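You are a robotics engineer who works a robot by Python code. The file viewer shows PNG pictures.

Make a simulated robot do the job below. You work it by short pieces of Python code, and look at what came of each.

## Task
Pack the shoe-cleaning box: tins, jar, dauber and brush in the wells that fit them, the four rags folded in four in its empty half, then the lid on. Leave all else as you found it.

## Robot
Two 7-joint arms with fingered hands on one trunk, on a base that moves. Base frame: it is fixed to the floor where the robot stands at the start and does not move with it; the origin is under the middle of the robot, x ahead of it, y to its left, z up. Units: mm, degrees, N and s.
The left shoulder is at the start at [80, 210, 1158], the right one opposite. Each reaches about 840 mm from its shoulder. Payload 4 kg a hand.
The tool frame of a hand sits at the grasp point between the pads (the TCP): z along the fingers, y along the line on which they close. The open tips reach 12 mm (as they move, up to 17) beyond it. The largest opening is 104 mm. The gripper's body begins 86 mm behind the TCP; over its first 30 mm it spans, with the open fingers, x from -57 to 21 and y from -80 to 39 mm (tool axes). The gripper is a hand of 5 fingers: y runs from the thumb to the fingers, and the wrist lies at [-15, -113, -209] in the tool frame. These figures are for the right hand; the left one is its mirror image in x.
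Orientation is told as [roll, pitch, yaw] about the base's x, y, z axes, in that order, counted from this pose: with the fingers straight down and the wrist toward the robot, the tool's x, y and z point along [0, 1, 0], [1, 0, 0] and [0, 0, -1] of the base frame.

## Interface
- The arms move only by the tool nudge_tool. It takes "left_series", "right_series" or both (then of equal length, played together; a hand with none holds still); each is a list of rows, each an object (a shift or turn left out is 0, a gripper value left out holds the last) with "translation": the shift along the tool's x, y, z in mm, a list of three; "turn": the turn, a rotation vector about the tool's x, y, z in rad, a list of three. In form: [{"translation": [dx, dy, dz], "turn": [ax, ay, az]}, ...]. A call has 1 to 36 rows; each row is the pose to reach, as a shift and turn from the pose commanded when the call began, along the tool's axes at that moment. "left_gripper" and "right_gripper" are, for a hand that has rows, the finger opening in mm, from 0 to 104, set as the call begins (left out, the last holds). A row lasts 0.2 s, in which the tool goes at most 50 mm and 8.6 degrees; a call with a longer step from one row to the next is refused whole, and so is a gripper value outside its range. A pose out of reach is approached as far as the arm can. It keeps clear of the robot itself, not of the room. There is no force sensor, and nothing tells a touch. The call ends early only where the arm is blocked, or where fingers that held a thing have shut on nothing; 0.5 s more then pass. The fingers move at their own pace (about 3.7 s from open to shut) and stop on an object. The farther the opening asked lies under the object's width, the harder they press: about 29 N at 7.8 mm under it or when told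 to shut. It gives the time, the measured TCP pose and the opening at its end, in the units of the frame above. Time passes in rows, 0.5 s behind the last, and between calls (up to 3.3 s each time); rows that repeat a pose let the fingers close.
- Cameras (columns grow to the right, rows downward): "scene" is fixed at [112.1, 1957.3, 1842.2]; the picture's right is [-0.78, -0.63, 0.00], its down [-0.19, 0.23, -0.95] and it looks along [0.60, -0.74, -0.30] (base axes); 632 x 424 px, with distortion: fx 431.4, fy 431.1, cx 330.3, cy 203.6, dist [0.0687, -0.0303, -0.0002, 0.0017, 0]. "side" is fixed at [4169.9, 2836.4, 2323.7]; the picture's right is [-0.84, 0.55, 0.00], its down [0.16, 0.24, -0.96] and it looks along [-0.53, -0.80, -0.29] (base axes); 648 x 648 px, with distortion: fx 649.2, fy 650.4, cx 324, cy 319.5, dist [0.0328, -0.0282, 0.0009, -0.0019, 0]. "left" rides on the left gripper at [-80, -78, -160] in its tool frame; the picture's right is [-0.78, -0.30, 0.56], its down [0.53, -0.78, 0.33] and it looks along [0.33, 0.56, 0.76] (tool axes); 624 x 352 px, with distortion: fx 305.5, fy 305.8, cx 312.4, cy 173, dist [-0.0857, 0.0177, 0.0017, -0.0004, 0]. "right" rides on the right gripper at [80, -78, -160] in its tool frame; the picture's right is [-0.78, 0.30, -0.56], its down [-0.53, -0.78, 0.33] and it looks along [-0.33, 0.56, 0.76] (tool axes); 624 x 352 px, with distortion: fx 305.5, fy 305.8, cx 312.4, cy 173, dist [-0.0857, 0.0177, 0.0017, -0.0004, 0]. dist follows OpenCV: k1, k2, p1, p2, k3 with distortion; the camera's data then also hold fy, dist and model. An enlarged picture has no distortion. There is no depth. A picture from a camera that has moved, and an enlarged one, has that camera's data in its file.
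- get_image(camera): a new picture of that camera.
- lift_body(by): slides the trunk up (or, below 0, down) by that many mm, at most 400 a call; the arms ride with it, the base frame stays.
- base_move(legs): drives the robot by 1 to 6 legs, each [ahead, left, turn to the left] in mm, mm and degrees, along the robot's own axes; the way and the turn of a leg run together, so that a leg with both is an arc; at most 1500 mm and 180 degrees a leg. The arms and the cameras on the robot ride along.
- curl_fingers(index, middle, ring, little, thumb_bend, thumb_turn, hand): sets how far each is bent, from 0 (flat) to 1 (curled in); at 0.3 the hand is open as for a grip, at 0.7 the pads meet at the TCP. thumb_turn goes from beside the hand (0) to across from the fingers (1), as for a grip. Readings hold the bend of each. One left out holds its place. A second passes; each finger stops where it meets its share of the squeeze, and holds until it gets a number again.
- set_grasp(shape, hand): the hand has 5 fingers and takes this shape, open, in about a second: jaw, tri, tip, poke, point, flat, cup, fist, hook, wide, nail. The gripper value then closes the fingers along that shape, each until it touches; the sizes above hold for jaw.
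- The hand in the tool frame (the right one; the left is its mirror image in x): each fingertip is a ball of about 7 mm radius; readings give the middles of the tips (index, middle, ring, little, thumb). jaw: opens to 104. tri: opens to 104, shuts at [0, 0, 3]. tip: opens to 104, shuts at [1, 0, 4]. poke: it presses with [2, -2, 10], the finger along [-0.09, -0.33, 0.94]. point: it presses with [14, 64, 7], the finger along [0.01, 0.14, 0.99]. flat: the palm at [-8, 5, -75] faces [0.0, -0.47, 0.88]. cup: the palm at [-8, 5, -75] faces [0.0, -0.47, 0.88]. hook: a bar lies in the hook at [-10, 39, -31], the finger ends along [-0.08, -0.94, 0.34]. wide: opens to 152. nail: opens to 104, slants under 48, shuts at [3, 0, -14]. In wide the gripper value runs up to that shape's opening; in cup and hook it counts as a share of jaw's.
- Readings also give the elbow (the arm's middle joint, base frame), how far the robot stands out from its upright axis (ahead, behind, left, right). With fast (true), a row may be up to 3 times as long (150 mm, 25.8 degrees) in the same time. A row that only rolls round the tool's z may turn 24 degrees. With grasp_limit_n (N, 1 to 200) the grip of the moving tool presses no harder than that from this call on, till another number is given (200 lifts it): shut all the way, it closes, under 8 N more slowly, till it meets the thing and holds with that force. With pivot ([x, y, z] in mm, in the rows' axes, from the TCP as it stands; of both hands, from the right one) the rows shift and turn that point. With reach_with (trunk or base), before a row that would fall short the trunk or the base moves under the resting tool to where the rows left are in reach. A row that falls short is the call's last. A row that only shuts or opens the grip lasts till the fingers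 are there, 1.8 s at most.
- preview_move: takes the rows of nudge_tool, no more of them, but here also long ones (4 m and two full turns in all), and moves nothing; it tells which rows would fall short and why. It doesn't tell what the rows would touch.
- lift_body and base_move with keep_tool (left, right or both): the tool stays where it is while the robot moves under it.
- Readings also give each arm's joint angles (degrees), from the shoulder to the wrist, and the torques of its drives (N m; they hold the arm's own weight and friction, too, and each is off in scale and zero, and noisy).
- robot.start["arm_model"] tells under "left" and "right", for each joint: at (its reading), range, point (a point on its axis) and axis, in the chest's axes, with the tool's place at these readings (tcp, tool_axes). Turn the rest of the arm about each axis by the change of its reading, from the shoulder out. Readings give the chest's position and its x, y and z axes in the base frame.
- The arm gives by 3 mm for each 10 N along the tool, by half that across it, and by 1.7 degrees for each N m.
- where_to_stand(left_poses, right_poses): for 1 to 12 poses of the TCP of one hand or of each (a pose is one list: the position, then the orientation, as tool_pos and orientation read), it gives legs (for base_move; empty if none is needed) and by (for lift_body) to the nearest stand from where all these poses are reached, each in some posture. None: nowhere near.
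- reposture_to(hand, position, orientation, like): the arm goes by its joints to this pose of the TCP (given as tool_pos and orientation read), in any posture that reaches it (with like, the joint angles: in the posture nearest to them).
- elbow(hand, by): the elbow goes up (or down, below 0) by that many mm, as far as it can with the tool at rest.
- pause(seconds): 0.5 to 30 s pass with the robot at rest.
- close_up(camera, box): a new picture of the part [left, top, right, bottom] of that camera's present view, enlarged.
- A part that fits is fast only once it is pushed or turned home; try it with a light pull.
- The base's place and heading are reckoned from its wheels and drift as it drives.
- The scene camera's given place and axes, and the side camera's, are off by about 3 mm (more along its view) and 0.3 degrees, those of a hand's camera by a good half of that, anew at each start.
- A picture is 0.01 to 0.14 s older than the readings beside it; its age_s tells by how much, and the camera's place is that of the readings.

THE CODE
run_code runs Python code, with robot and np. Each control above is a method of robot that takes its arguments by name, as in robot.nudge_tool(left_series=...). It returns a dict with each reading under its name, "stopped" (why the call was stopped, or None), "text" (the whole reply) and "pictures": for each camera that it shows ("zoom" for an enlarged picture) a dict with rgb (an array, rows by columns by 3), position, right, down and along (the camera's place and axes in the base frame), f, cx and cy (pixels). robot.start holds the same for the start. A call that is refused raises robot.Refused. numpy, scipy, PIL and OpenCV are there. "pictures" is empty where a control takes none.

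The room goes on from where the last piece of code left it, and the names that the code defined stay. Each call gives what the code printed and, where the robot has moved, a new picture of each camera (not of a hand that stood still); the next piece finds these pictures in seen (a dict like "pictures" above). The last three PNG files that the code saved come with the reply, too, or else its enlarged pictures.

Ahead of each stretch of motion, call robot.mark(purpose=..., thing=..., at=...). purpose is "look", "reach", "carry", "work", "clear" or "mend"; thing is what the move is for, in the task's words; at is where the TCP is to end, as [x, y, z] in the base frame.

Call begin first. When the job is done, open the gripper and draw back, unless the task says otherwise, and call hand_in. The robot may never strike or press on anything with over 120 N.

Request:
begin()

```text
The code runs in /workdir/runs/start0.
time_s: 0.0
left_tool_pos: [473.9, 389.3, 1026.7]
left_orientation: [0.0, 0.0, 0.1]
left_width: 103.7
left_shape: jaw
left_bend: [0.3, 0.3, 0.3, 0.3, 0.3, 0.97]
left_fingertips: [[-5.8, 58.0, 2.7], [9.9, 58.6, 4.4], [28.7, 59.5, 0.0], [43.3, 56.5, -19.1], [0.3, -59.0, 1.8]]
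left_joint angles: [71.3, 67.1, -48.4, 101.9, 61.3, -96.4, 10.1]
left_joint torques: [-0.29, 11.43, 3.06, 1.14, -0.09, 0.84, 0.06]
left_elbow: [153.0, 472.0, 1029.0]
right_tool_pos: [492.3, -35.5, 984.6]
right_orientation: [-0.1, 0.1, 0.0]
right_width: 103.7
right_shape: jaw
right_bend: [0.3, 0.3, 0.3, 0.3, 0.3, 0.97]
right_fingertips: [[5.7, 57.6, 2.7], [-11.1, 58.9, 3.9], [-28.4, 58.5, 0.1], [-43.7, 57.3, -19.3], [-0.4, -59.4, 2.6]]
right_joint angles: [-63.6, 56.6, 47.1, 104.0, -48.9, -96.8, -10.0]
right_joint torques: [-0.24, 11.26, -3.29, 2.58, 0.12, 0.91, 0.07]
right_elbow: [175.0, 14.0, 982.0]
trunk travel left (down, up): [-533.0, 307.0]
robot x, y, heading: [-3.3, 0.3, 0.1]
stands out: [570.0, 270.0, 540.0, 300.0]
chest position: [2.5, 2.0, 1158.0]
chest axes: [[1.0, 0.0, -0.0022], [0.0, 1.0, -0.0017], [0.0022, 0.0017, 1.0]]
at 0 s; pictures: scene, right, left, side
```

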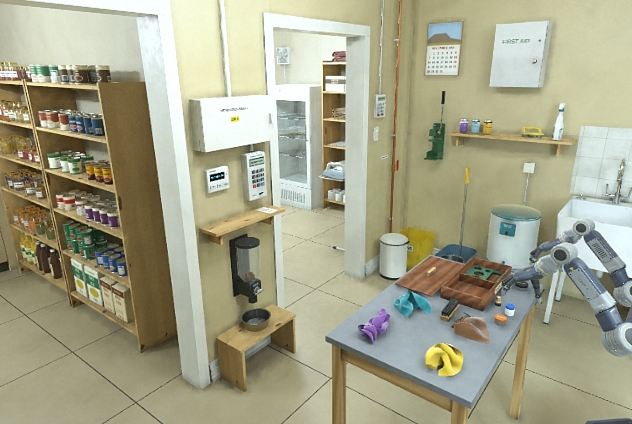

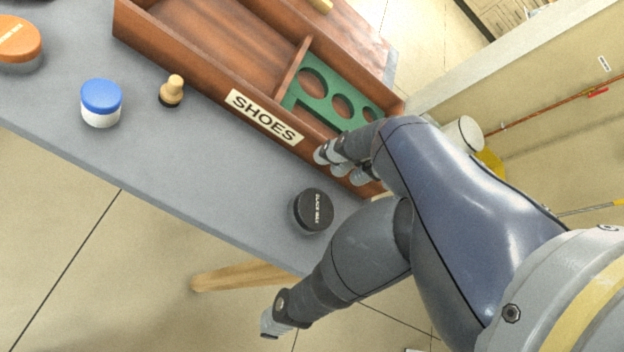

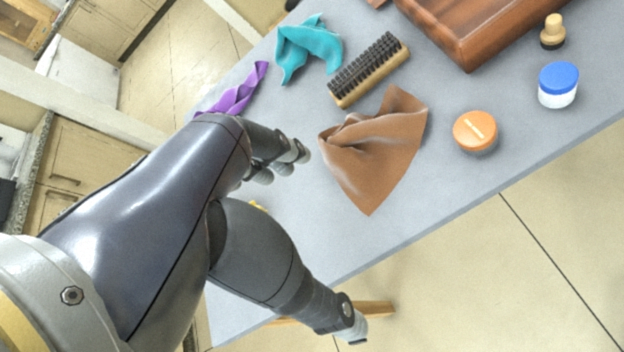

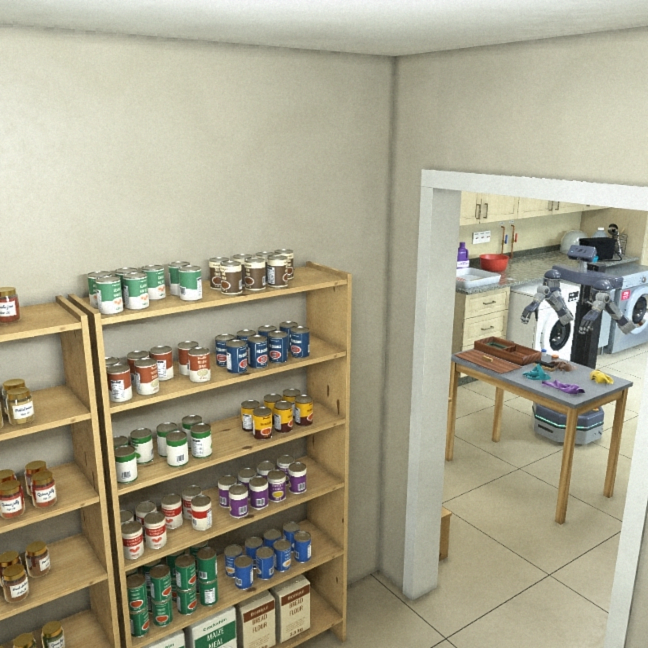

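```python
import cv2, os
from PIL import Image
print(robot.start.keys())
print(robot.start['pictures']['scene'].keys())
print(robot.start['arm_model'])
def save(p,name):
    Image.fromarray(p['rgb'] if isinstance(p,dict) else p).save(name)
r=robot.close_up(camera='scene',box=[320,240,560,410]); z1=r['pictures']['zoom']; save(z1,'z1.png'); print(r['text'])
r=robot.close_up(camera='scene',box=[390,245,530,340]); z2=r['pictures']['zoom']; save(z2,'z2.png')
r=robot.close_up(camera='side',box=[445,320,640,420]); z3=r['pictures']['zoom']; save(z3,'z3.png')
print({k:v for k,v in z1.items() if k!='rgb'}, z1['rgb'].shape)
```

```text
dict_keys(['stopped', 'text', 'time_s', 'left_tool_pos', 'left_orientation', 'left_width', 'left_shape', 'left_bend', 'left_fingertips', 'left_joint angles', 'left_joint torques', 'left_elbow', 'right_tool_pos', 'right_orientation', 'right_width', 'right_shape', 'right_bend', 'right_fingertips', 'right_joint angles', 'right_joint torques', 'right_elbow', 'trunk travel left (down, up)', 'robot x, y, heading', 'stands out', 'chest position', 'chest axes', 'pictures', 'arm_model'])
dict_keys(['position', 'right', 'down', 'along', 'f', 'cx', 'cy', 'fy', 'dist', 'model', 'age_s', 'rgb'])
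{'left': {'at': [71.3, 67.07, -48.42, 101.89, 61.27, -96.38, 10.15], 'range': [[-107.0, 107.0], [-66.0, 124.0], [-147.0, 147.0], [2.0, 147.0], [-164.0, 164.0], [-115.0, 115.0], [-172.0, 172.0]], 'point': [[77.3, 207.9, 70.6], [77.5, 208.0, 0.6], [104.1, 286.6, -34.2], [150.5, 469.9, -127.9], [209.8, 435.9, -57.6], [355.1, 400.0, 81.1], [397.4, 400.2, 25.3]], 'axis': [[-0.0022, -0.0017, 1.0], [0.9472, -0.3206, 0.0015], [-0.2961, -0.873, 0.3875], [0.5368, -0.4876, -0.6885], [-0.7121, 0.1758, -0.6797], [-0.1387, -0.9843, -0.1092], [-0.6047, -0.0032, 0.7964]], 'slides': [False, False, False, False, False, False, False], 'tcp': [469.3, 385.8, -127.8], 'tool_axes': [[-0.0016, 1.0, 0.0027], [1.0, 0.0016, 0.0037], [0.0037, 0.0028, -1.0]]}, 'right': {'at': [-63.55, 56.62, 47.11, 103.97, -48.86, -96.85, -9.99], 'range': [[-107.0, 107.0], [-66.0, 124.0], [-147.0, 147.0], [2.0, 147.0], [-164.0, 164.0], [-115.0, 115.0], [-172.0, 172.0]], 'point': [[77.3, -212.1, 69.9], [77.5, -212.0, -0.1], [111.0, -144.6, -49.4], [173.0, 12.4, -175.9], [229.6, -18.7, -102.2], [373.9, -54.0, 37.6], [416.2, -54.0, -18.2]], 'axis': [[0.0022, 0.0017, -1.0], [0.8953, -0.4454, 0.0012], [0.3731, 0.7486, -0.5481], [0.4312, -0.663, -0.612], [0.7072, -0.173, 0.6856], [-0.1384, -0.9847, -0.1057], [0.6041, 0.0006, -0.7969]], 'slides': [False, False, False, False, False, False, False], 'tcp': [488.0, -38.8, -171.3], 'tool_axes': [[0.0001, 1.0, 0.0009], [1.0, -0.0002, 0.0029], [0.0029, 0.0009, -1.0]]}}
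2.51 times; it has an f, cx and cy of its own
{'position': array([ 112.1, 1957.3, 1842.2]), 'right': array([-0.775 , -0.6319,  0.    ]), 'down': array([-0.1899,  0.2329, -0.9538]), 'along': array([ 0.6027, -0.7392, -0.3005]), 'f': 1081.9, 'cx': 46.3, 'cy': -89.8, 'age_s': 0.088} (421, 632, 3)
at 0 s; pictures: z1.png, z2.png, z3.png
```

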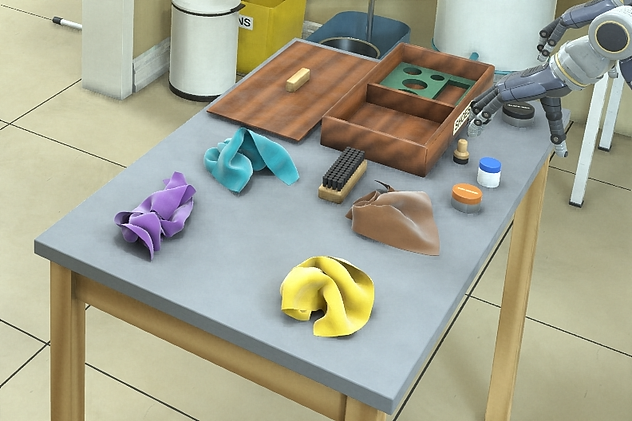

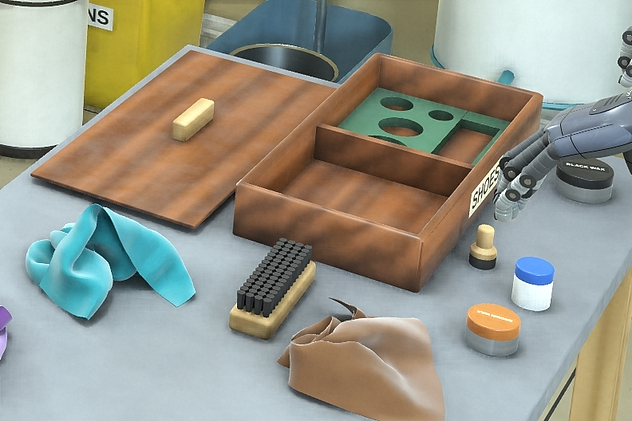

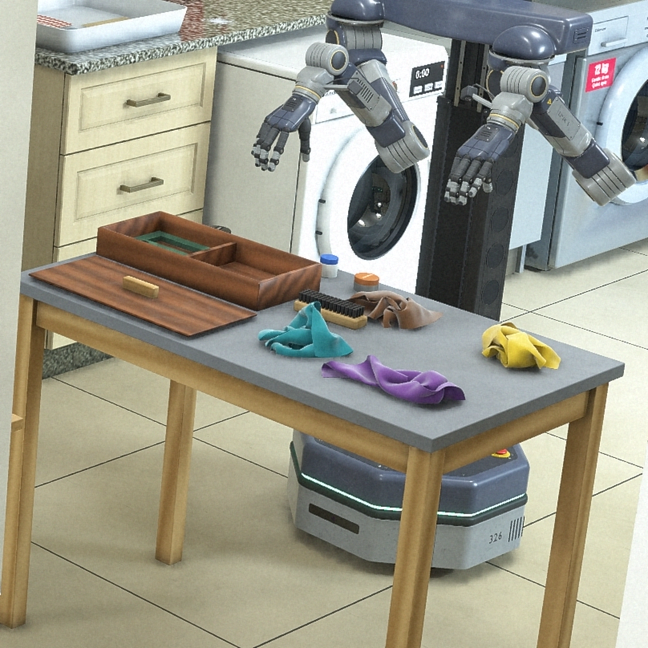

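```python
def K_of(p):
    return np.array([[p['f'],0,p['cx']],[0,p.get('fy',p['f']),p['cy']],[0,0,1.]])
def D_of(p):
    return np.array(p.get('dist',[0,0,0,0,0]),float)
def Rc(p):
    R=np.array([p['right'],p['down'],p['along']],float)
    u,s,vt=np.linalg.svd(R); return u@vt
def ray(p,uv):
    uv=np.array(uv,float).reshape(-1,1,2)
    n=cv2.undistortPointsIter(uv,K_of(p),D_of(p),None,None,(cv2.TERM_CRITERIA_COUNT|cv2.TERM_CRITERIA_EPS,50,1e-9)).reshape(-1,2)
    d=np.c_[n,np.ones(len(n))]@Rc(p)
    return d/np.linalg.norm(d,axis=1,keepdims=True)
def bp(p,uv,z):
    d=ray(p,uv); o=np.array(p['position'],float)
    t=(z-o[2])/d[:,2]
    r=o+d*t[:,None]
    return r[0] if np.ndim(uv)==1 else r
def proj(p,X):
    X=np.array(X,float); one=X.ndim==1
    X=X.reshape(-1,3)
    c=(X-np.array(p['position']))@Rc(p).T
    x=c[:,0]/c[:,2]; y=c[:,1]/c[:,2]
    k1,k2,p1,p2,k3=D_of(p); r2=x*x+y*y
    f=1+k1*r2+k2*r2**2+k3*r2**3
    xd=x*f+2*p1*x*y+p2*(r2+2*x*x); yd=y*f+p1*(r2+2*y*y)+2*p2*x*y
    K=K_of(p)
    uv=np.c_[K[0,0]*xd+K[0,2],K[1,1]*yd+K[1,2]]
    uv[(c[:,2]<=0)|(r2>3)]=-1e4
    return uv[0] if one else uv
def tri(*obs):
    A=np.zeros((3,3));b=np.zeros(3);L=[]
    for p,uv in obs:
        d=ray(p,uv)[0];o=np.array(p['position'],float);M=np.eye(3)-np.outer(d,d)
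        A+=M;b+=M@o;L.append((M,o))
    X=np.linalg.solve(A,b)
    return X.round(1),[round(float(np.linalg.norm(M@(X-o))),1) for M,o in L]
def zoom(cam,box,name=None):
    p=robot.close_up(camera=cam,box=list(map(int,box)))['pictures']['zoom']
    if name: save(p,name)
    return p
S=robot.start['pictures']
for k in S: print(k,{a:b for a,b in S[k].items() if a!='rgb'})
print('corners',tri((z1,(34,240)),(z3,(432,438))),tri((z1,(392,399)),(z3,(624,363))),tri((z1,(296,38)),(z3,(22,281))))
zr=zoom('right',[200,10,420,200],'a.png')
zr2=zoom('right',[0,0,230,150],'b.png')
zl=zoom('left',[260,0,624,230],'c.png')
```

```text
scene {'position': array([ 112.1, 1957.3, 1842.2]), 'right': array([-0.775 , -0.6319,  0.    ]), 'down': array([-0.1899,  0.2329, -0.9538]), 'along': array([ 0.6027, -0.7392, -0.3005]), 'f': 431.4, 'cx': 330.3, 'cy': 203.6, 'fy': 431.1, 'dist': array([ 0.0687, -0.0303, -0.0002,  0.0017,  0.    ]), 'model': 'radial', 'age_s': 0.088}
right {'position': array([ 415.5,   45.1, 1145.7]), 'right': array([ 0.2975, -0.7741,  0.5588]), 'down': array([-0.7761, -0.5369, -0.3307]), 'along': array([ 0.5561, -0.3353, -0.7606]), 'f': 305.5, 'cx': 312.4, 'cy': 173.0, 'fy': 305.8, 'dist': array([-0.0857,  0.0177,  0.0017, -0.0004,  0.    ]), 'model': 'radial', 'age_s': 0.035}
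left {'position': array([ 397. ,  309.1, 1186.3]), 'right': array([-0.2934, -0.7775, -0.5563]), 'down': array([-0.7784,  0.5322, -0.3331]), 'along': array([ 0.555 ,  0.3352, -0.7613]), 'f': 305.5, 'cx': 312.4, 'cy': 173.0, 'fy': 305.8, 'dist': array([-0.0857,  0.0177,  0.0017, -0.0004,  0.    ]), 'model': 'radial', 'age_s': 0.051}
side {'position': array([4169.9, 2836.4, 2323.7]), 'right': array([-0.8353,  0.5497,  0.    ]), 'down': array([ 0.1579,  0.24  , -0.9579]), 'along': array([-0.5266, -0.8001, -0.2873]), 'f': 649.2, 'cx': 324.0, 'cy': 319.5, 'fy': 650.4, 'dist': array([ 0.0328, -0.0282,  0.0009, -0.0019,  0.    ]), 'model': 'radial', 'age_s': 0.099}
corners (array([1099.5,  775.1,  792.5]), [5.8, 5.8]) (array([500.5, 749.9, 790.2]), [3.4, 3.4]) (array([1122.6, -199. ,  797.4]), [5.3, 5.3])
at 0 s; pictures: a.png, b.png, c.png
```

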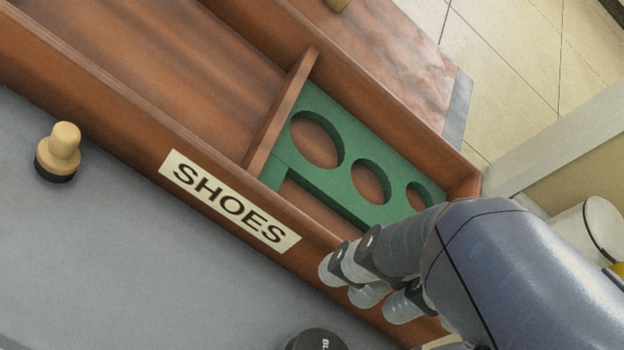

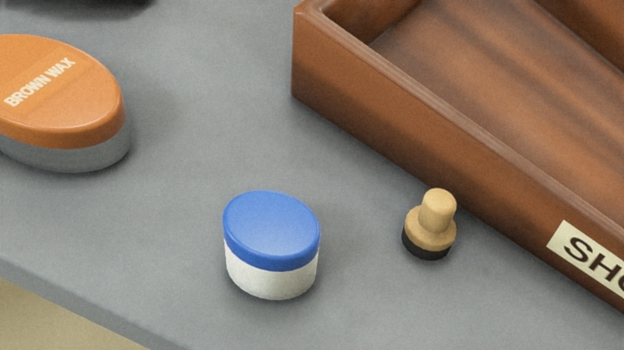

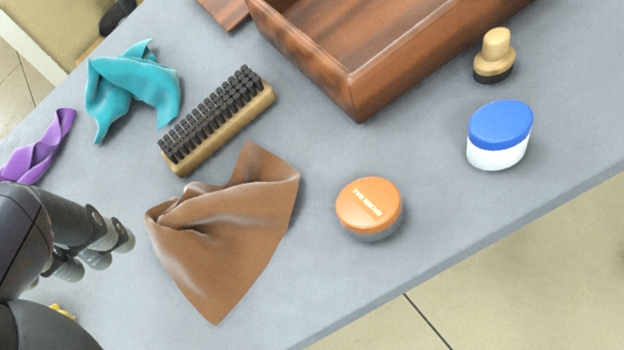

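```python
s_ins=zoom('scene',[450,250,520,297],'a.png')
s_small=zoom('scene',[480,275,550,330],'b.png')
d_box=zoom('side',[450,325,560,385],'c.png')
for p in (s_ins,s_small,d_box): print(p['f'],p['cx'],p['cy'],p['rgb'].shape)
```

```text
3881.6 -1058.9 -412.4 (421, 632, 3)
3326.3 -1084.1 -541.4 (421, 632, 3)
3835.4 -743.9 114.9 (648, 648, 3)
at 0 s; pictures: a.png, b.png, c.png
```

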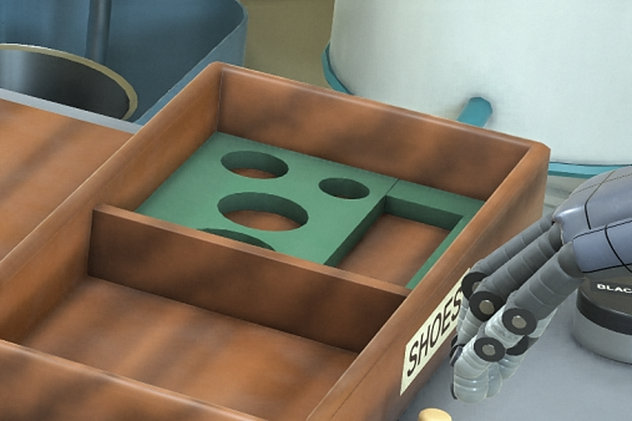

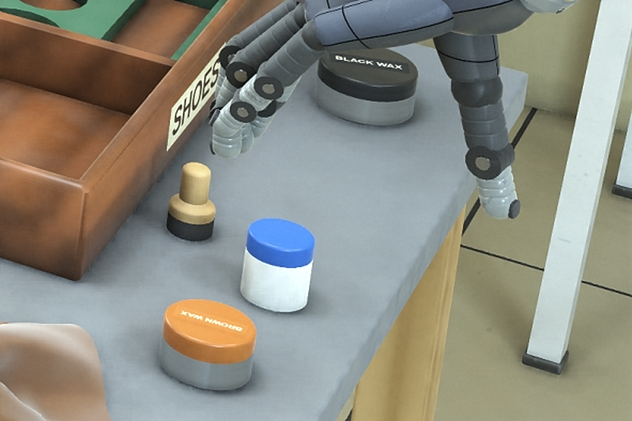

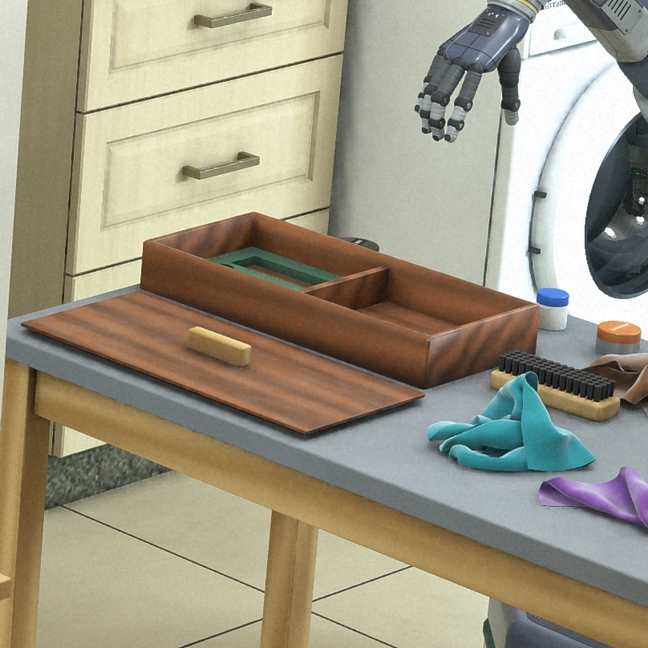

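```python
r_ins=zoom('right',[270,45,410,135],'a.png')
r_blk=zoom('right',[260,165,380,245],'b.png')
l_br=zoom('left',[310,20,460,120],'c.png')
```

```text
at 0 s; pictures: a.png, b.png, c.png
```

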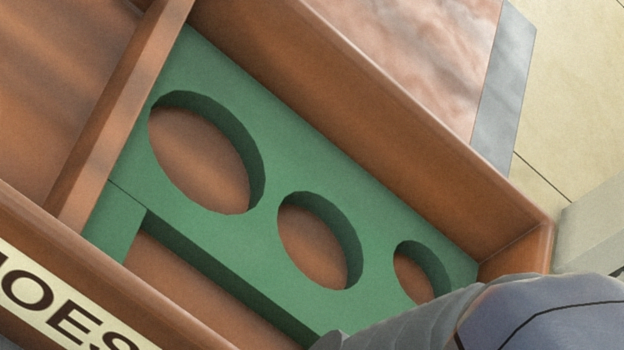

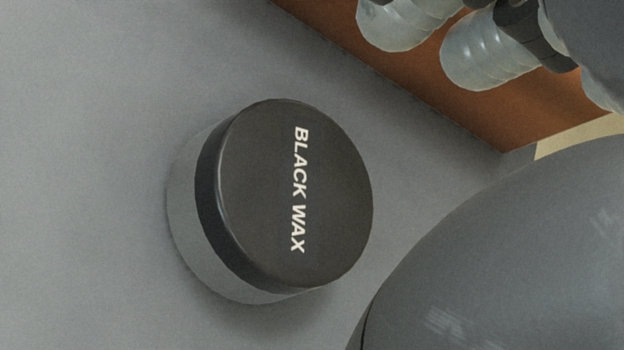

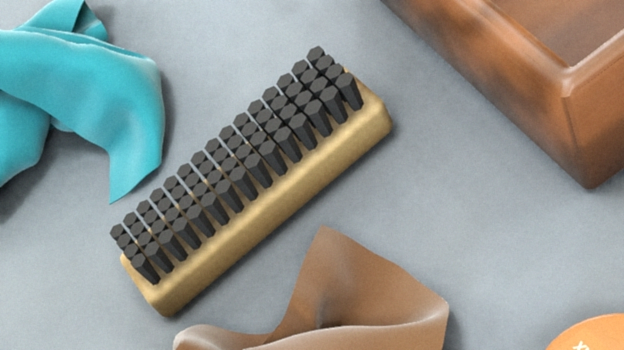

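```python
print('box bot corner',tri((zr2,(292,94)),(l_br,(590,189)),(s_small,(79,280))), tri((zr2,(292,94)),(l_br,(590,189))))
print('box top corner',tri((zr2,(294,8)),(l_br,(563,97)),(s_small,(82,185))), tri((zr2,(294,8)),(l_br,(563,97))))
print('dauber top',tri((zr2,(439,197)),(zl,(497,35)),(s_small,(196,168))),tri((zr2,(439,197)),(zl,(497,35))))
print('jar top',tri((zr2,(271,225)),(zl,(501,121)),(s_small,(281,234)),(d_box,(552,292))),tri((zr2,(271,225)),(zl,(501,121))))
print('brown top',tri((zl,(368,203)),(s_small,(209,322)),(d_box,(619,328))))
print('black top',tri((r_blk,(299,192)),(s_small,(367,63))))
print('hole1',tri((r_ins,(421,272)),(s_ins,(254,164))))
print('hole2',tri((r_ins,(320,240)),(s_ins,(263,211))))
print('insert corner',tri((r_ins,(478,264)),(s_ins,(217,131))))
print('box far right top',tri((r_ins,(555,223)),(s_ins,(214,62)),(d_box,(143,241))))
print('box near right top',tri((s_ins,(550,147)),(d_box,(254,212))))
print('box near right bot',tri((r_blk,(503,153)),(s_small,(318,68))))
print('box far left top',tri((z2,(236,184)),(d_box,(429,339))))
print('box far left bot',tri((z2,(233,234)),(d_box,(427,388))))
```

```text
box bot corner (array([666.2, 205.2, 801.8]), [1.1, 1.2, 1.2]) (array([668.7, 205.6, 799.2]), [0.1, 0.1])
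box top corner (array([667.9, 206. , 860.6]), [1.2, 1.9, 2.7]) (array([668.5, 206.5, 857.8]), [0.3, 0.3])
dauber top (array([635.3, 108.2, 843.5]), [0.6, 0.6, 0.2]) (array([634.7, 108.2, 844.3]), [0.5, 0.5])
jar top (array([575.6, 145. , 838.3]), [6.9, 4.4, 2.1, 11.2]) (array([571.7, 150.6, 841.1]), [0.3, 0.3])
brown top (array([582.2, 241.2, 823.9]), [8.0, 2.1, 8.0])
black top (array([ 602.9, -118.8,  830.5]), [0.5, 0.5])
hole1 (array([ 832.8, -161.8,  821.8]), [0.2, 0.2])
hole2 (array([ 805.8, -106.7,  820.7]), [0.4, 0.4])
insert corner (array([ 868. , -193.6,  821. ]), [0.2, 0.2])
box far right top (array([ 885.9, -213.5,  856.6]), [6.0, 4.4, 6.1])
box near right top (array([ 685.8, -228.2,  855. ]), [1.9, 1.9])
box near right bot (array([ 667.4, -206.4,  788.7]), [19.3, 19.3])
box far left top (array([869.6, 198.8, 855.2]), [3.1, 3.1])
box far left bot (array([867.3, 200.6, 796.9]), [3.2, 3.2])
at 0 s; pictures: none, as the robot has not moved
```

```python
def ortho(p,z,xr,yr,s=1.0,grid=50,name=None,lab=True):
    # picture: up = +x, left = +y
    xs=np.arange(xr[1],xr[0],-1/s); ys=np.arange(yr[1],yr[0],-1/s)
    Y,X=np.meshgrid(ys,xs)
    uv=proj(p,np.c_[X.ravel(),Y.ravel(),np.full(X.size,z)]).reshape(X.shape+(2,)).astype(np.float32)
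    im=cv2.remap(np.ascontiguousarray(p['rgb']),uv[...,0],uv[...,1],cv2.INTER_CUBIC)
    if grid:
        ov=im.copy()
        for x in range(int(np.ceil(xr[0]/grid)*grid),int(xr[1]),grid):
            v=int(round((xr[1]-x)*s)); cv2.line(ov,(0,v),(im.shape[1],v),(255,255,255),1)
        for y in range(int(np.ceil(yr[0]/grid)*grid),int(yr[1]),grid):
            u=int(round((yr[1]-y)*s)); cv2.line(ov,(u,0),(u,im.shape[0]),(255,255,255),1)
        im=cv2.addWeighted(ov,0.3,im,0.7,0)
        if lab:
            for x in range(int(np.ceil(xr[0]/grid)*grid),int(xr[1]),grid):
                v=int(round((xr[1]-x)*s)); cv2.putText(im,str(x),(2,v-2),0,0.4,(255,0,0),1,cv2.LINE_AA)
            for y in range(int(np.ceil(yr[0]/grid)*grid),int(yr[1]),grid):
                u=int(round((yr[1]-y)*s)); cv2.putText(im,str(y),(u+1,12),0,0.4,(255,0,0),1,cv2.LINE_AA)
    if name: save(im,name)
    return im
ortho(z1,797,(450,1180),(-300,820),1.0,name='a.png')
ortho(s_ins,821,(660,900),(-240,20),3,grid=20,name='b.png')
ortho(r_ins,821,(660,900),(-240,20),3,grid=20,name='c.png');
```

```text
at 0 s; pictures: a.png, b.png, c.png
```

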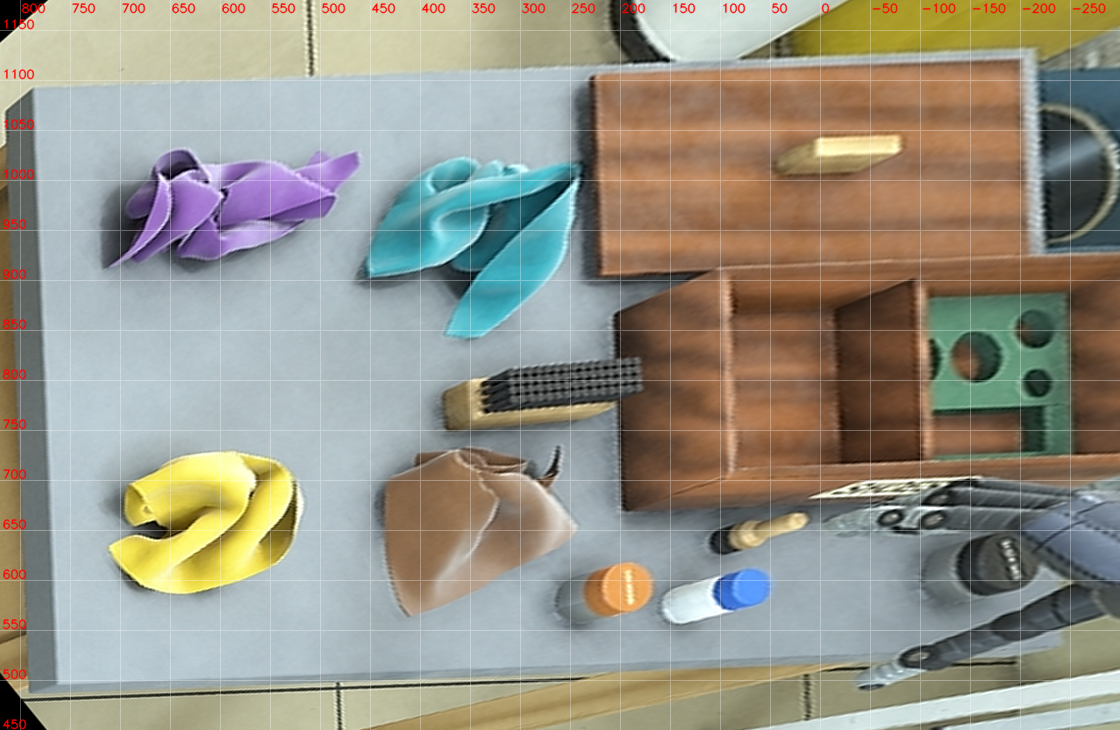

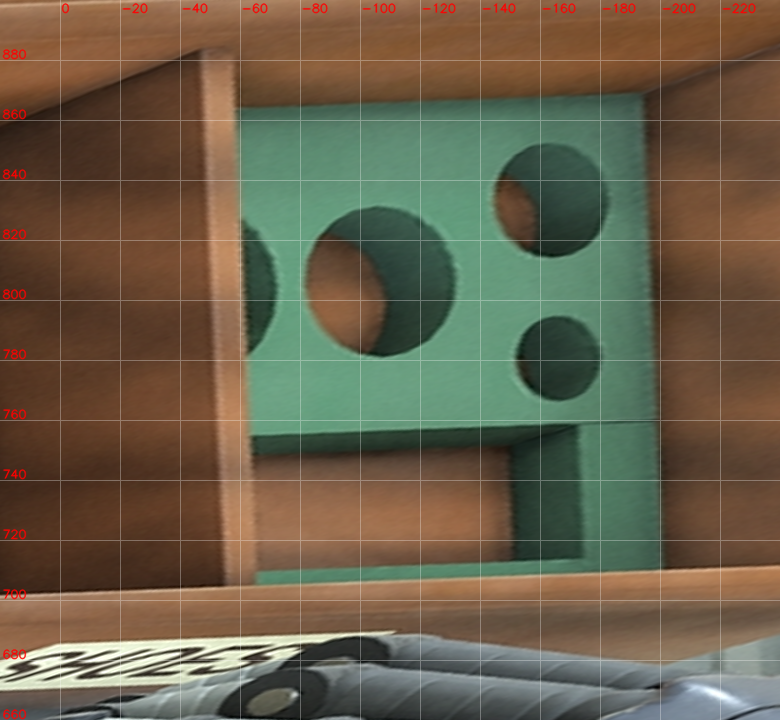

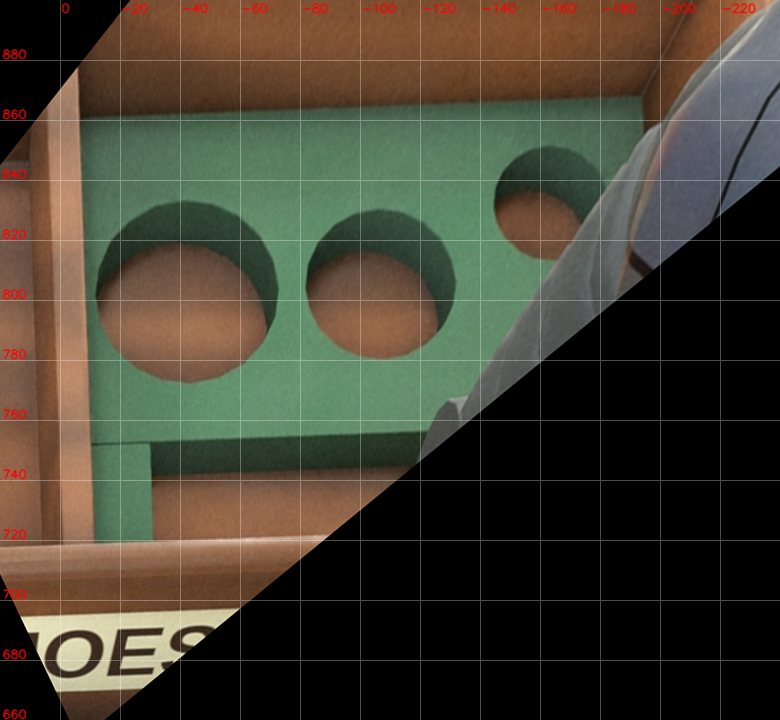

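```python
l_sm=zoom('left',[440,0,600,170])
r_jar=zoom('right',[60,55,200,140])
a=ortho(r_blk,830.5,(550,660),(-175,-65),4,grid=10,lab=False)
b=ortho(s_small,830.5,(550,660),(-175,-65),4,grid=10,lab=False)
save(np.hstack([a,b]),'a.png')
a=ortho(l_sm,841,(530,660),(80,280),3,grid=20)
b=ortho(r_jar,841,(530,660),(80,280),3,grid=20)
c=ortho(s_small,841,(530,660),(80,280),3,grid=20)
d=ortho(l_sm,827,(530,660),(80,280),3,grid=20)
e=ortho(zr2,827,(530,660),(80,280),3,grid=20)
f=ortho(s_small,827,(530,660),(80,280),3,grid=20)
save(np.hstack([np.vstack([a,b,c]),np.vstack([d,e,f])]),'b.png')
s_br=zoom('scene',[432,290,477,330])
a=ortho(l_br,838,(720,840),(220,400),3,grid=20)
b=ortho(s_br,838,(720,840),(220,400),3,grid=20)
c=ortho(l_br,797,(720,840),(220,400),3,grid=20)
d=ortho(s_br,797,(720,840),(220,400),3,grid=20)
save(np.hstack([np.vstack([a,b]),np.vstack([c,d])]),'c.png')
```

```text
at 0 s; pictures: a.png, b.png, c.png
```

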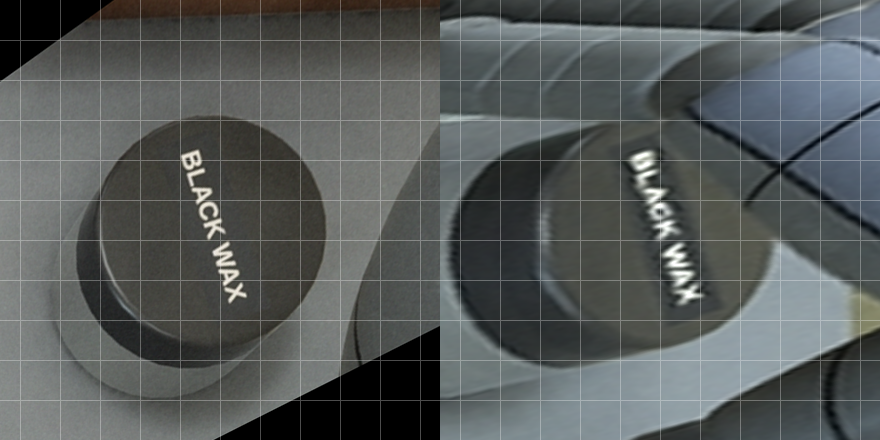

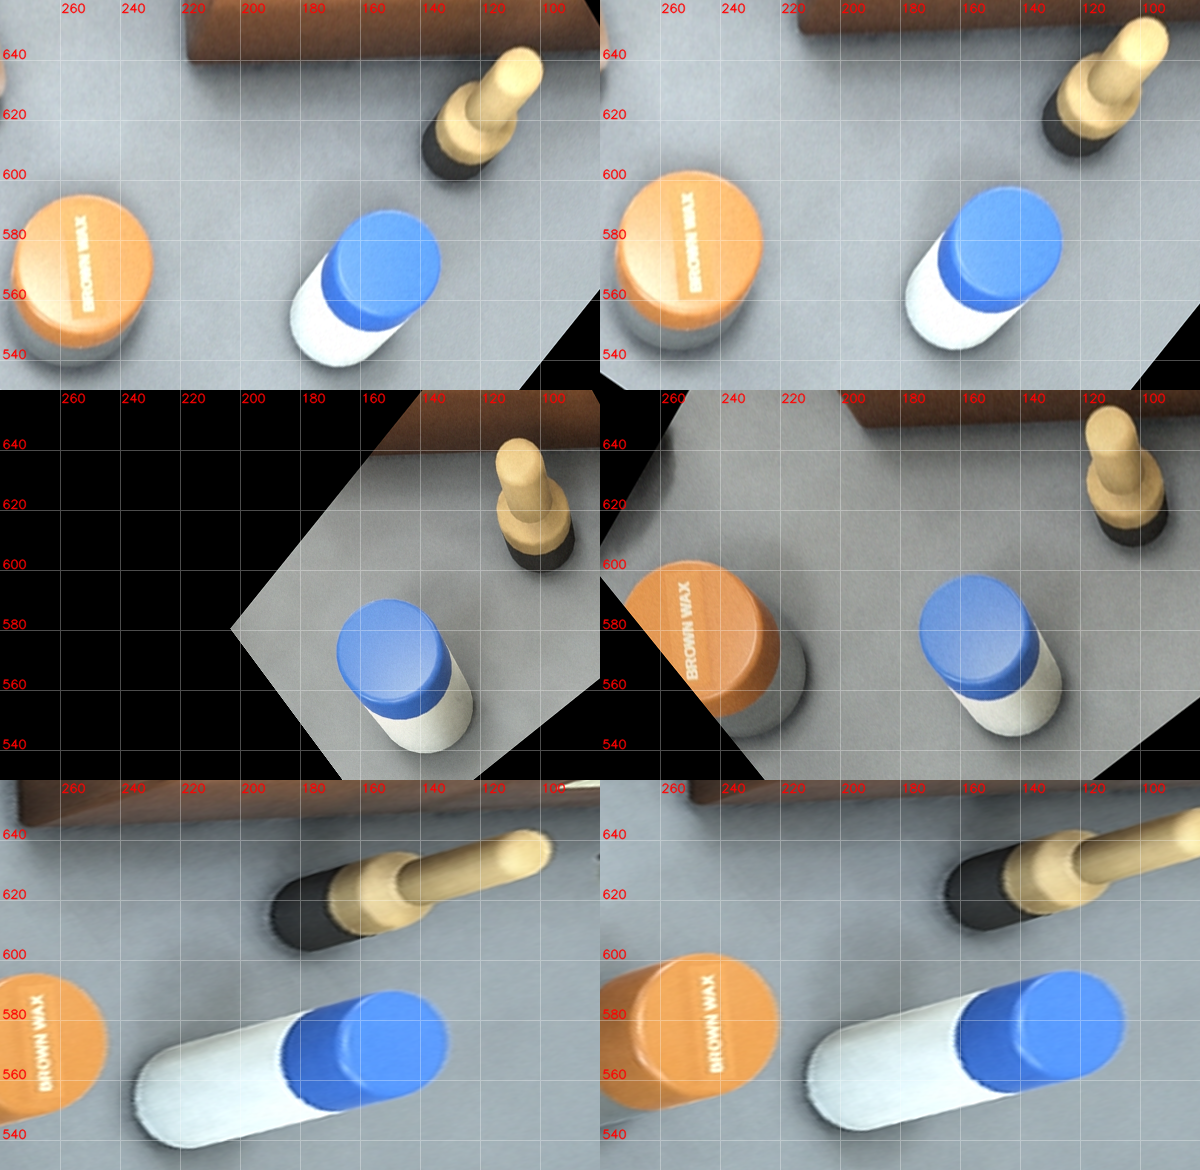

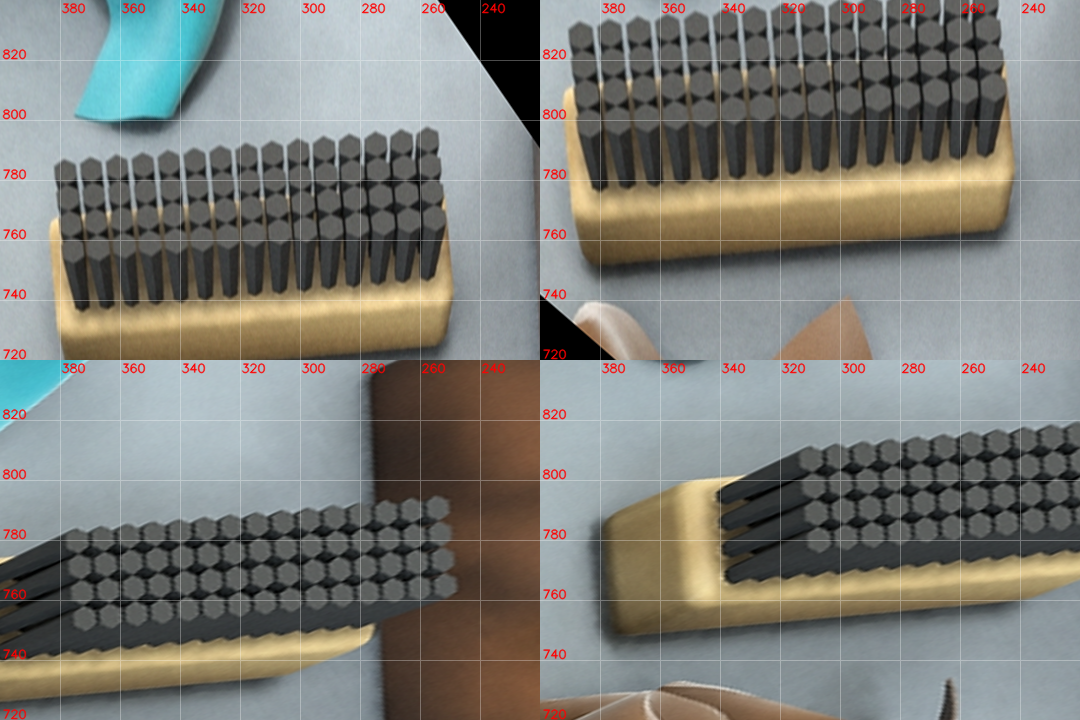

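```python
from scipy.spatial.transform import Rotation as Rot, Slerp
R0=np.array([[0,1,0],[1,0,0],[0,0,-1.]]).T
def RM(o): return Rot.from_euler('xyz',o,degrees=True).as_matrix()@R0
def OR(R): return Rot.from_matrix(R@R0.T).as_euler('xyz',degrees=True)
st=dict(robot.start)
cmd={}
def sync(h=None):
    for k in (['left','right'] if h is None else [h]):
        cmd[k]=(np.array(st[k+'_tool_pos'],float),RM(st[k+'_orientation']))
sync()
def upd(r):
    for k,v in r.items():
        if k!='pictures': st[k]=v
    if r.get('stopped'): print('STOPPED:',r['stopped'])
    return r
def show(*hs):
    for h in hs or ('left','right'):
        print(h,st[h+'_tool_pos'],st[h+'_orientation'],'w',st[h+'_width'],'q',st[h+'_joint angles'],'elb',st[h+'_elbow'])
    print('t',st['time_s'],'base',st['robot x, y, heading'],'chest',st['chest position'])
def asR(o):
    o=np.array(o,float)
    return o if o.shape==(3,3) else RM(o)
def path(h,wps,start=None):
    # wps: (pos, ori or None, step mm per row[, min rows]) -> poses, one a row
    p,R=start or cmd[h]; out=[]
    for w in wps:
        q=np.array(w[0],float); Q=R if w[1] is None else asR(w[1]); step=w[2] if len(w)>2 else 40
        rv=Rot.from_matrix(R.T@Q).as_rotvec()
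        n=max(1,int(np.ceil(np.linalg.norm(q-p)/step-1e-6)),int(np.ceil(np.degrees(np.linalg.norm(rv))/8.0)), w[3] if len(w)>3 else 1)
        for i in range(1,n+1):
            out.append((p+(q-p)*i/n,R@Rot.from_rotvec(rv*i/n).as_matrix()))
        p,R=q,Q
    return out
def smooth(h,poses,k=1,start=None):
    P=np.array([(start or cmd[h])[0]]+[p for p,_ in poses])
    for _ in range(k):
        P[1:-1]=0.25*P[:-2]+0.5*P[1:-1]+0.25*P[2:]
    return [(P[i+1],poses[i][1]) for i in range(len(poses))]
def rows_of(h,poses):
    p0,Q0=cmd[h]
    return [{'translation':(Q0.T@(p-p0)).round(3).tolist(),'turn':Rot.from_matrix(Q0.T@R).as_rotvec().round(5).tolist()} for p,R in poses]
def play(left=None,right=None,lg=None,rg=None,**kw):
    P={h:list(v) for h,v in (('left',left),('right',right)) if v}
    n=max(len(v) for v in P.values())
    for h in P: P[h]+= [P[h][-1]]*(n-len(P[h]))
    for i in range(0,n,36):
        a=dict(kw)
        for h in P:
            a[h+'_series']=rows_of(h,P[h][i:i+36])
        if i==0:
            if lg is not None: a['left_gripper']=float(lg)
            if rg is not None: a['right_gripper']=float(rg)
        r=upd(robot.nudge_tool(**a))
        bad=False
        for h in P:
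            cmd[h]=P[h][i:i+36][-1]
            e=np.linalg.norm(np.array(st[h+'_tool_pos'])-cmd[h][0])
            if e>4: print(h,'off by',round(e,1),np.round(np.array(st[h+'_tool_pos'])-cmd[h][0],1))
        if r.get('stopped'):
            print(r['text'][:600])
            for h in P: sync(h)
            break
    return r
def prev(left=None,right=None):
    a={}
    P={h:list(v) for h,v in (('left',left),('right',right)) if v}
    n=max(len(v) for v in P.values())
    for h in P:
        P[h]+= [P[h][-1]]*(n-len(P[h]))
        v=P[h]
        if n>36: v=[v[i] for i in np.linspace(0,n-1,36).round().astype(int)]
        a[h+'_series']=rows_of(h,v)
    print(robot.preview_move(**a)['text'])
def hold(h,n=1): return [cmd[h]]*n
AM=robot.start['arm_model']
def fk(h,q,pts=False):
    m=AM[h]; T=np.eye(4); P=[]
    for i in range(7):
        a=np.array(m['axis'][i]); a/=np.linalg.norm(a); p=np.array(m['point'][i])
        P.append(T[:3,:3]@p+T[:3,3])
        R=Rot.from_rotvec(a*np.radians(q[i]-m['at'][i])).as_matrix()
        M=np.eye(4);M[:3,:3]=R;M[:3,3]=p-R@p; T=T@M
    pos=T[:3,:3]@np.array(m['tcp'])+T[:3,3]; R=T[:3,:3]@np.array(m['tool_axes']).T
    return (pos,R,np.array(P)) if pts else (pos,R)
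from scipy.optimize import least_squares
def ik(h,pos,ori,chest,q0=None,heading=0):
    m=AM[h]; Rz=Rot.from_euler('z',heading,degrees=True).as_matrix()
    tp=Rz.T@(np.array(pos,float)-np.array(chest)); tR=Rz.T@asR(ori)
    lo,hi=np.array(m['range']).T; q0=np.array(q0 if q0 is not None else st[h+'_joint angles'],float)
    def f(q):
        p,R=fk(h,q)
        return np.r_[p-tp,300*Rot.from_matrix(R.T@tR).as_rotvec(),0.01*(q-q0)]
    s=least_squares(f,np.clip(q0,lo+3.1,hi-3.1),bounds=(lo+3,hi-3))
    P=fk(h,s.x,True)[2]
    return s.x.round(0),round(float(np.linalg.norm(s.fun[:6])),1),(Rz@P[3]+chest).round(0)
T_=[[602,-118,825,0,0,0],[803,-42,832,0,0,0],[578,250,822,0,0,20],[805,-107,830,0,0,0],[572,151,835,0,0,0],[833,-163,843,0,0,0],[773,316,830,0,0,5],[733,-102,838,0,0,2]]
print(robot.where_to_stand(right_poses=T_)['text'])
for ch in ([180,100,1158],[200,150,1200],[220,180,1230]):
    print(ch)
    for t in T_: print(t,ik('right',t[:3],t[3:],ch))
```

```text
legs: [[225.0, 225.0, 0.0]]
by: 0.0
[180, 100, 1158]
[602, -118, 825, 0, 0, 0] (array([-56.,   3.,  63., 121.,   2., -85.,  -8.]), 0.0, array([248., -94., 858.]))
[803, -42, 832, 0, 0, 0] (array([-39.,  50.,  57.,  75., -30., -68., -18.]), 0.0, array([419.,  42., 957.]))
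[578, 250, 822, 0, 0, 20] (array([-89.,  35.,  49.,  89., -37., -75.,  14.]), 0.0, array([246.,  51., 905.]))
[805, -107, 830, 0, 0, 0] (array([-32.,  50.,  59.,  75., -26., -70., -28.]), 0.0, array([439.,  20., 958.]))
[572, 151, 835, 0, 0, 0] (array([-92.,  26.,  52., 104., -42., -86.,  27.]), 0.0, array([237.,  10., 884.]))
[833, -163, 843, 0, 0, 0] (array([-20.,  56.,  58.,  67., -26., -69., -34.]), 0.0, array([480., -11., 982.]))
[773, 316, 830, 0, 0, 5] (array([-52.,  70.,  38.,  21., -59., -57.,  41.]), 0.0, array([ 420.,  112., 1040.]))
[733, -102, 838, 0, 0, 2] (array([-42.,  41.,  63.,  94., -20., -79., -31.]), 0.0, array([389.,  30., 928.]))
[200, 150, 1200]
[602, -118, 825, 0, 0, 0] (array([-39.,  -9.,  52., 117.,  14., -75., -10.]), 0.0, array([221., -87., 906.]))
[803, -42, 832, 0, 0, 0] (array([-37.,  43.,  61.,  78., -22., -66., -26.]), 0.0, array([426.,  71., 975.]))
[578, 250, 822, 0, 0, 20] (array([-91.,  19.,  48.,  97., -27., -75.,  19.]), 0.0, array([261.,  24., 912.]))
[805, -107, 830, 0, 0, 0] (array([-27.,  45.,  62.,  76., -18., -67., -35.]), 0.0, array([451.,  48., 980.]))
[572, 151, 835, 0, 0, 0] (array([-84.,   6.,  38., 110., -29., -87.,  39.]), 0.0, array([267., -46., 900.]))
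[833, -163, 843, 0, 0, 0] (array([-15.,  52.,  60.,  66., -20., -67., -42.]), 0.0, array([ 494.,   15., 1006.]))
[773, 316, 830, 0, 0, 5] (array([-58.,  57.,  44.,  42., -53., -57.,  30.]), 0.0, array([ 396.,  151., 1024.]))
[733, -102, 838, 0, 0, 2] (array([-38.,  35.,  68.,  94., -11., -76., -38.]), 0.0, array([397.,  55., 950.]))
[220, 180, 1230]
[602, -118, 825, 0, 0, 0] (array([-30., -16.,  49., 114.,  21., -68., -15.]), 0.0, array([210., -66., 944.]))
[803, -42, 832, 0, 0, 0] (array([-36.,  38.,  64.,  79., -16., -64., -30.]), 0.0, array([431.,  87., 988.]))
[578, 250, 822, 0, 0, 20] (array([-86.,   6.,  36., 101., -21., -73.,  29.]), 0.0, array([288., -14., 930.]))
[805, -107, 830, 0, 0, 0] (array([-25.,  40.,  64.,  76., -13., -66., -41.]), 0.0, array([460.,  64., 996.]))
[572, 151, 835, 0, 0, 0] (array([-74.,  -6.,  26., 113., -25., -83.,  46.]), 0.0, array([276., -76., 933.]))
[833, -163, 843, 0, 0, 0] (array([-12.,  48.,  62.,  66., -15., -66., -47.]), 0.0, array([ 506.,   32., 1023.]))
[773, 316, 830, 0, 0, 5] (array([-62.,  49.,  48.,  52., -50., -56.,  26.]), 0.0, array([ 387.,  168., 1024.]))
[733, -102, 838, 0, 0, 2] (array([-37.,  30.,  72.,  94.,  -5., -74., -42.]), 0.0, array([402.,  69., 967.]))
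at 0 s; pictures: scene, side
```

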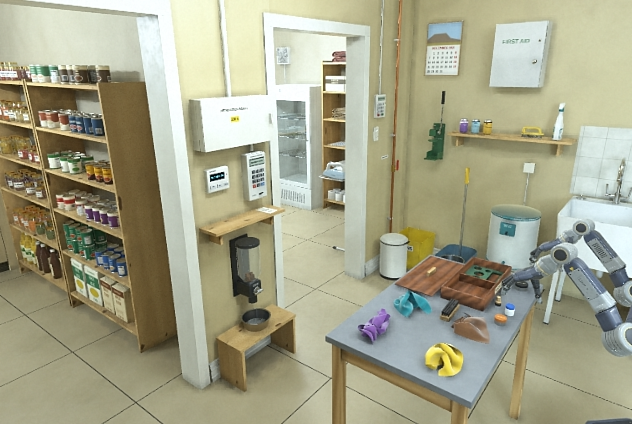

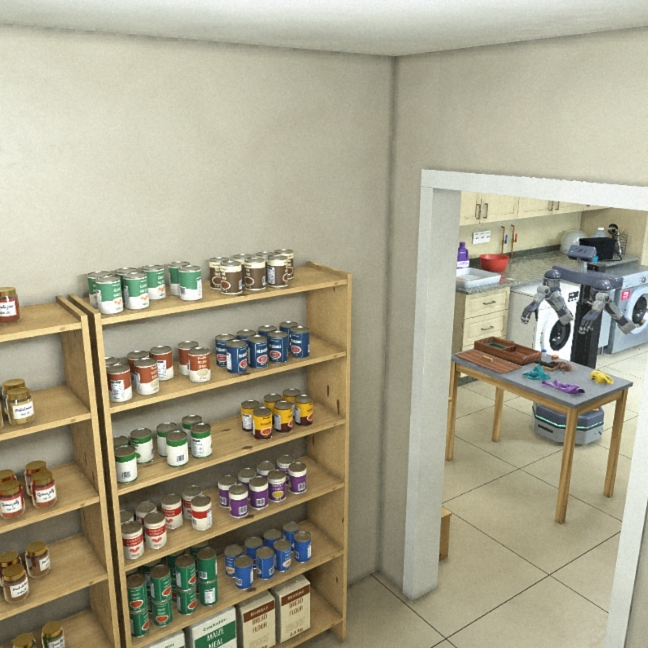

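```python
def pic(cam): return robot.get_image(camera=cam)['pictures'][cam]
r=robot.mark(purpose='reach',thing='brown wax tin',at=[578,250,819])
r=upd(robot.base_move(legs=[[215,190,0]])); sync(); show()
r=upd(robot.set_grasp(shape='tri',hand='right')); print(st['right_fingertips'],st['right_bend'])
P=path('right',[([578,250,900],[0,0,0],35)])
prev(right=P)
r=play(right=P,rg=72); show(); print(st['right_fingertips'],st['right_bend'])
```

```text
left [686.2, 578.0, 1026.6] [-0.1, 0.1, 0.1] w 103.7 q [71.3, 67.1, -48.4, 101.9, 61.3, -96.4, 10.2] elb [365.0, 660.0, 1029.0]
right [705.2, 153.4, 985.0] [-0.2, 0.1, 0.0] w 103.7 q [-63.5, 56.7, 47.0, 103.9, -48.9, -96.9, -10.0] elb [388.0, 203.0, 982.0]
t 2.6 base [209.9, 187.1, 0.3] chest [215.3, 190.4, 1158.0]
[[8.0, 56.9, 3.1], [-9.0, 59.6, 3.2], [-24.8, -6.4, -51.7], [-36.4, -9.6, -56.2], [-0.4, -59.4, 2.6]] [0.31, 0.3, 0.93, 0.93, 0.3, 0.97]
every row is in reach
right fingertips at the last pose, as now bent (base frame): [[635.0, 257.0, 898.0], [636.0, 240.0, 896.0], [570.0, 224.0, 952.0], [568.0, 212.0, 956.0], [518.0, 249.0, 898.0]]
left [686.5, 578.3, 1026.4] [-0.1, 0.1, 0.2] w 103.7 q [71.2, 67.0, -48.5, 101.7, 61.2, -96.3, 10.1] elb [366.0, 660.0, 1029.0]
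right [578.3, 250.0, 900.4] [-0.2, 0.1, 0.0] w 72.8 q [-95.2, 35.5, 49.1, 110.2, -51.4, -95.8, 21.3] elb [263.0, 140.0, 906.0]
t 5.2 base [209.9, 187.1, 0.3] chest [214.8, 190.6, 1158.1]
[[8.9, 43.0, 4.8], [-8.1, 43.3, 3.4], [-25.8, -7.8, -55.2], [-36.0, -7.6, -61.2], [-0.2, -44.4, 3.2]] [0.42, 0.42, 0.95, 0.96, 0.42, 0.99]
at 5 s; pictures: scene, right, left, side
```

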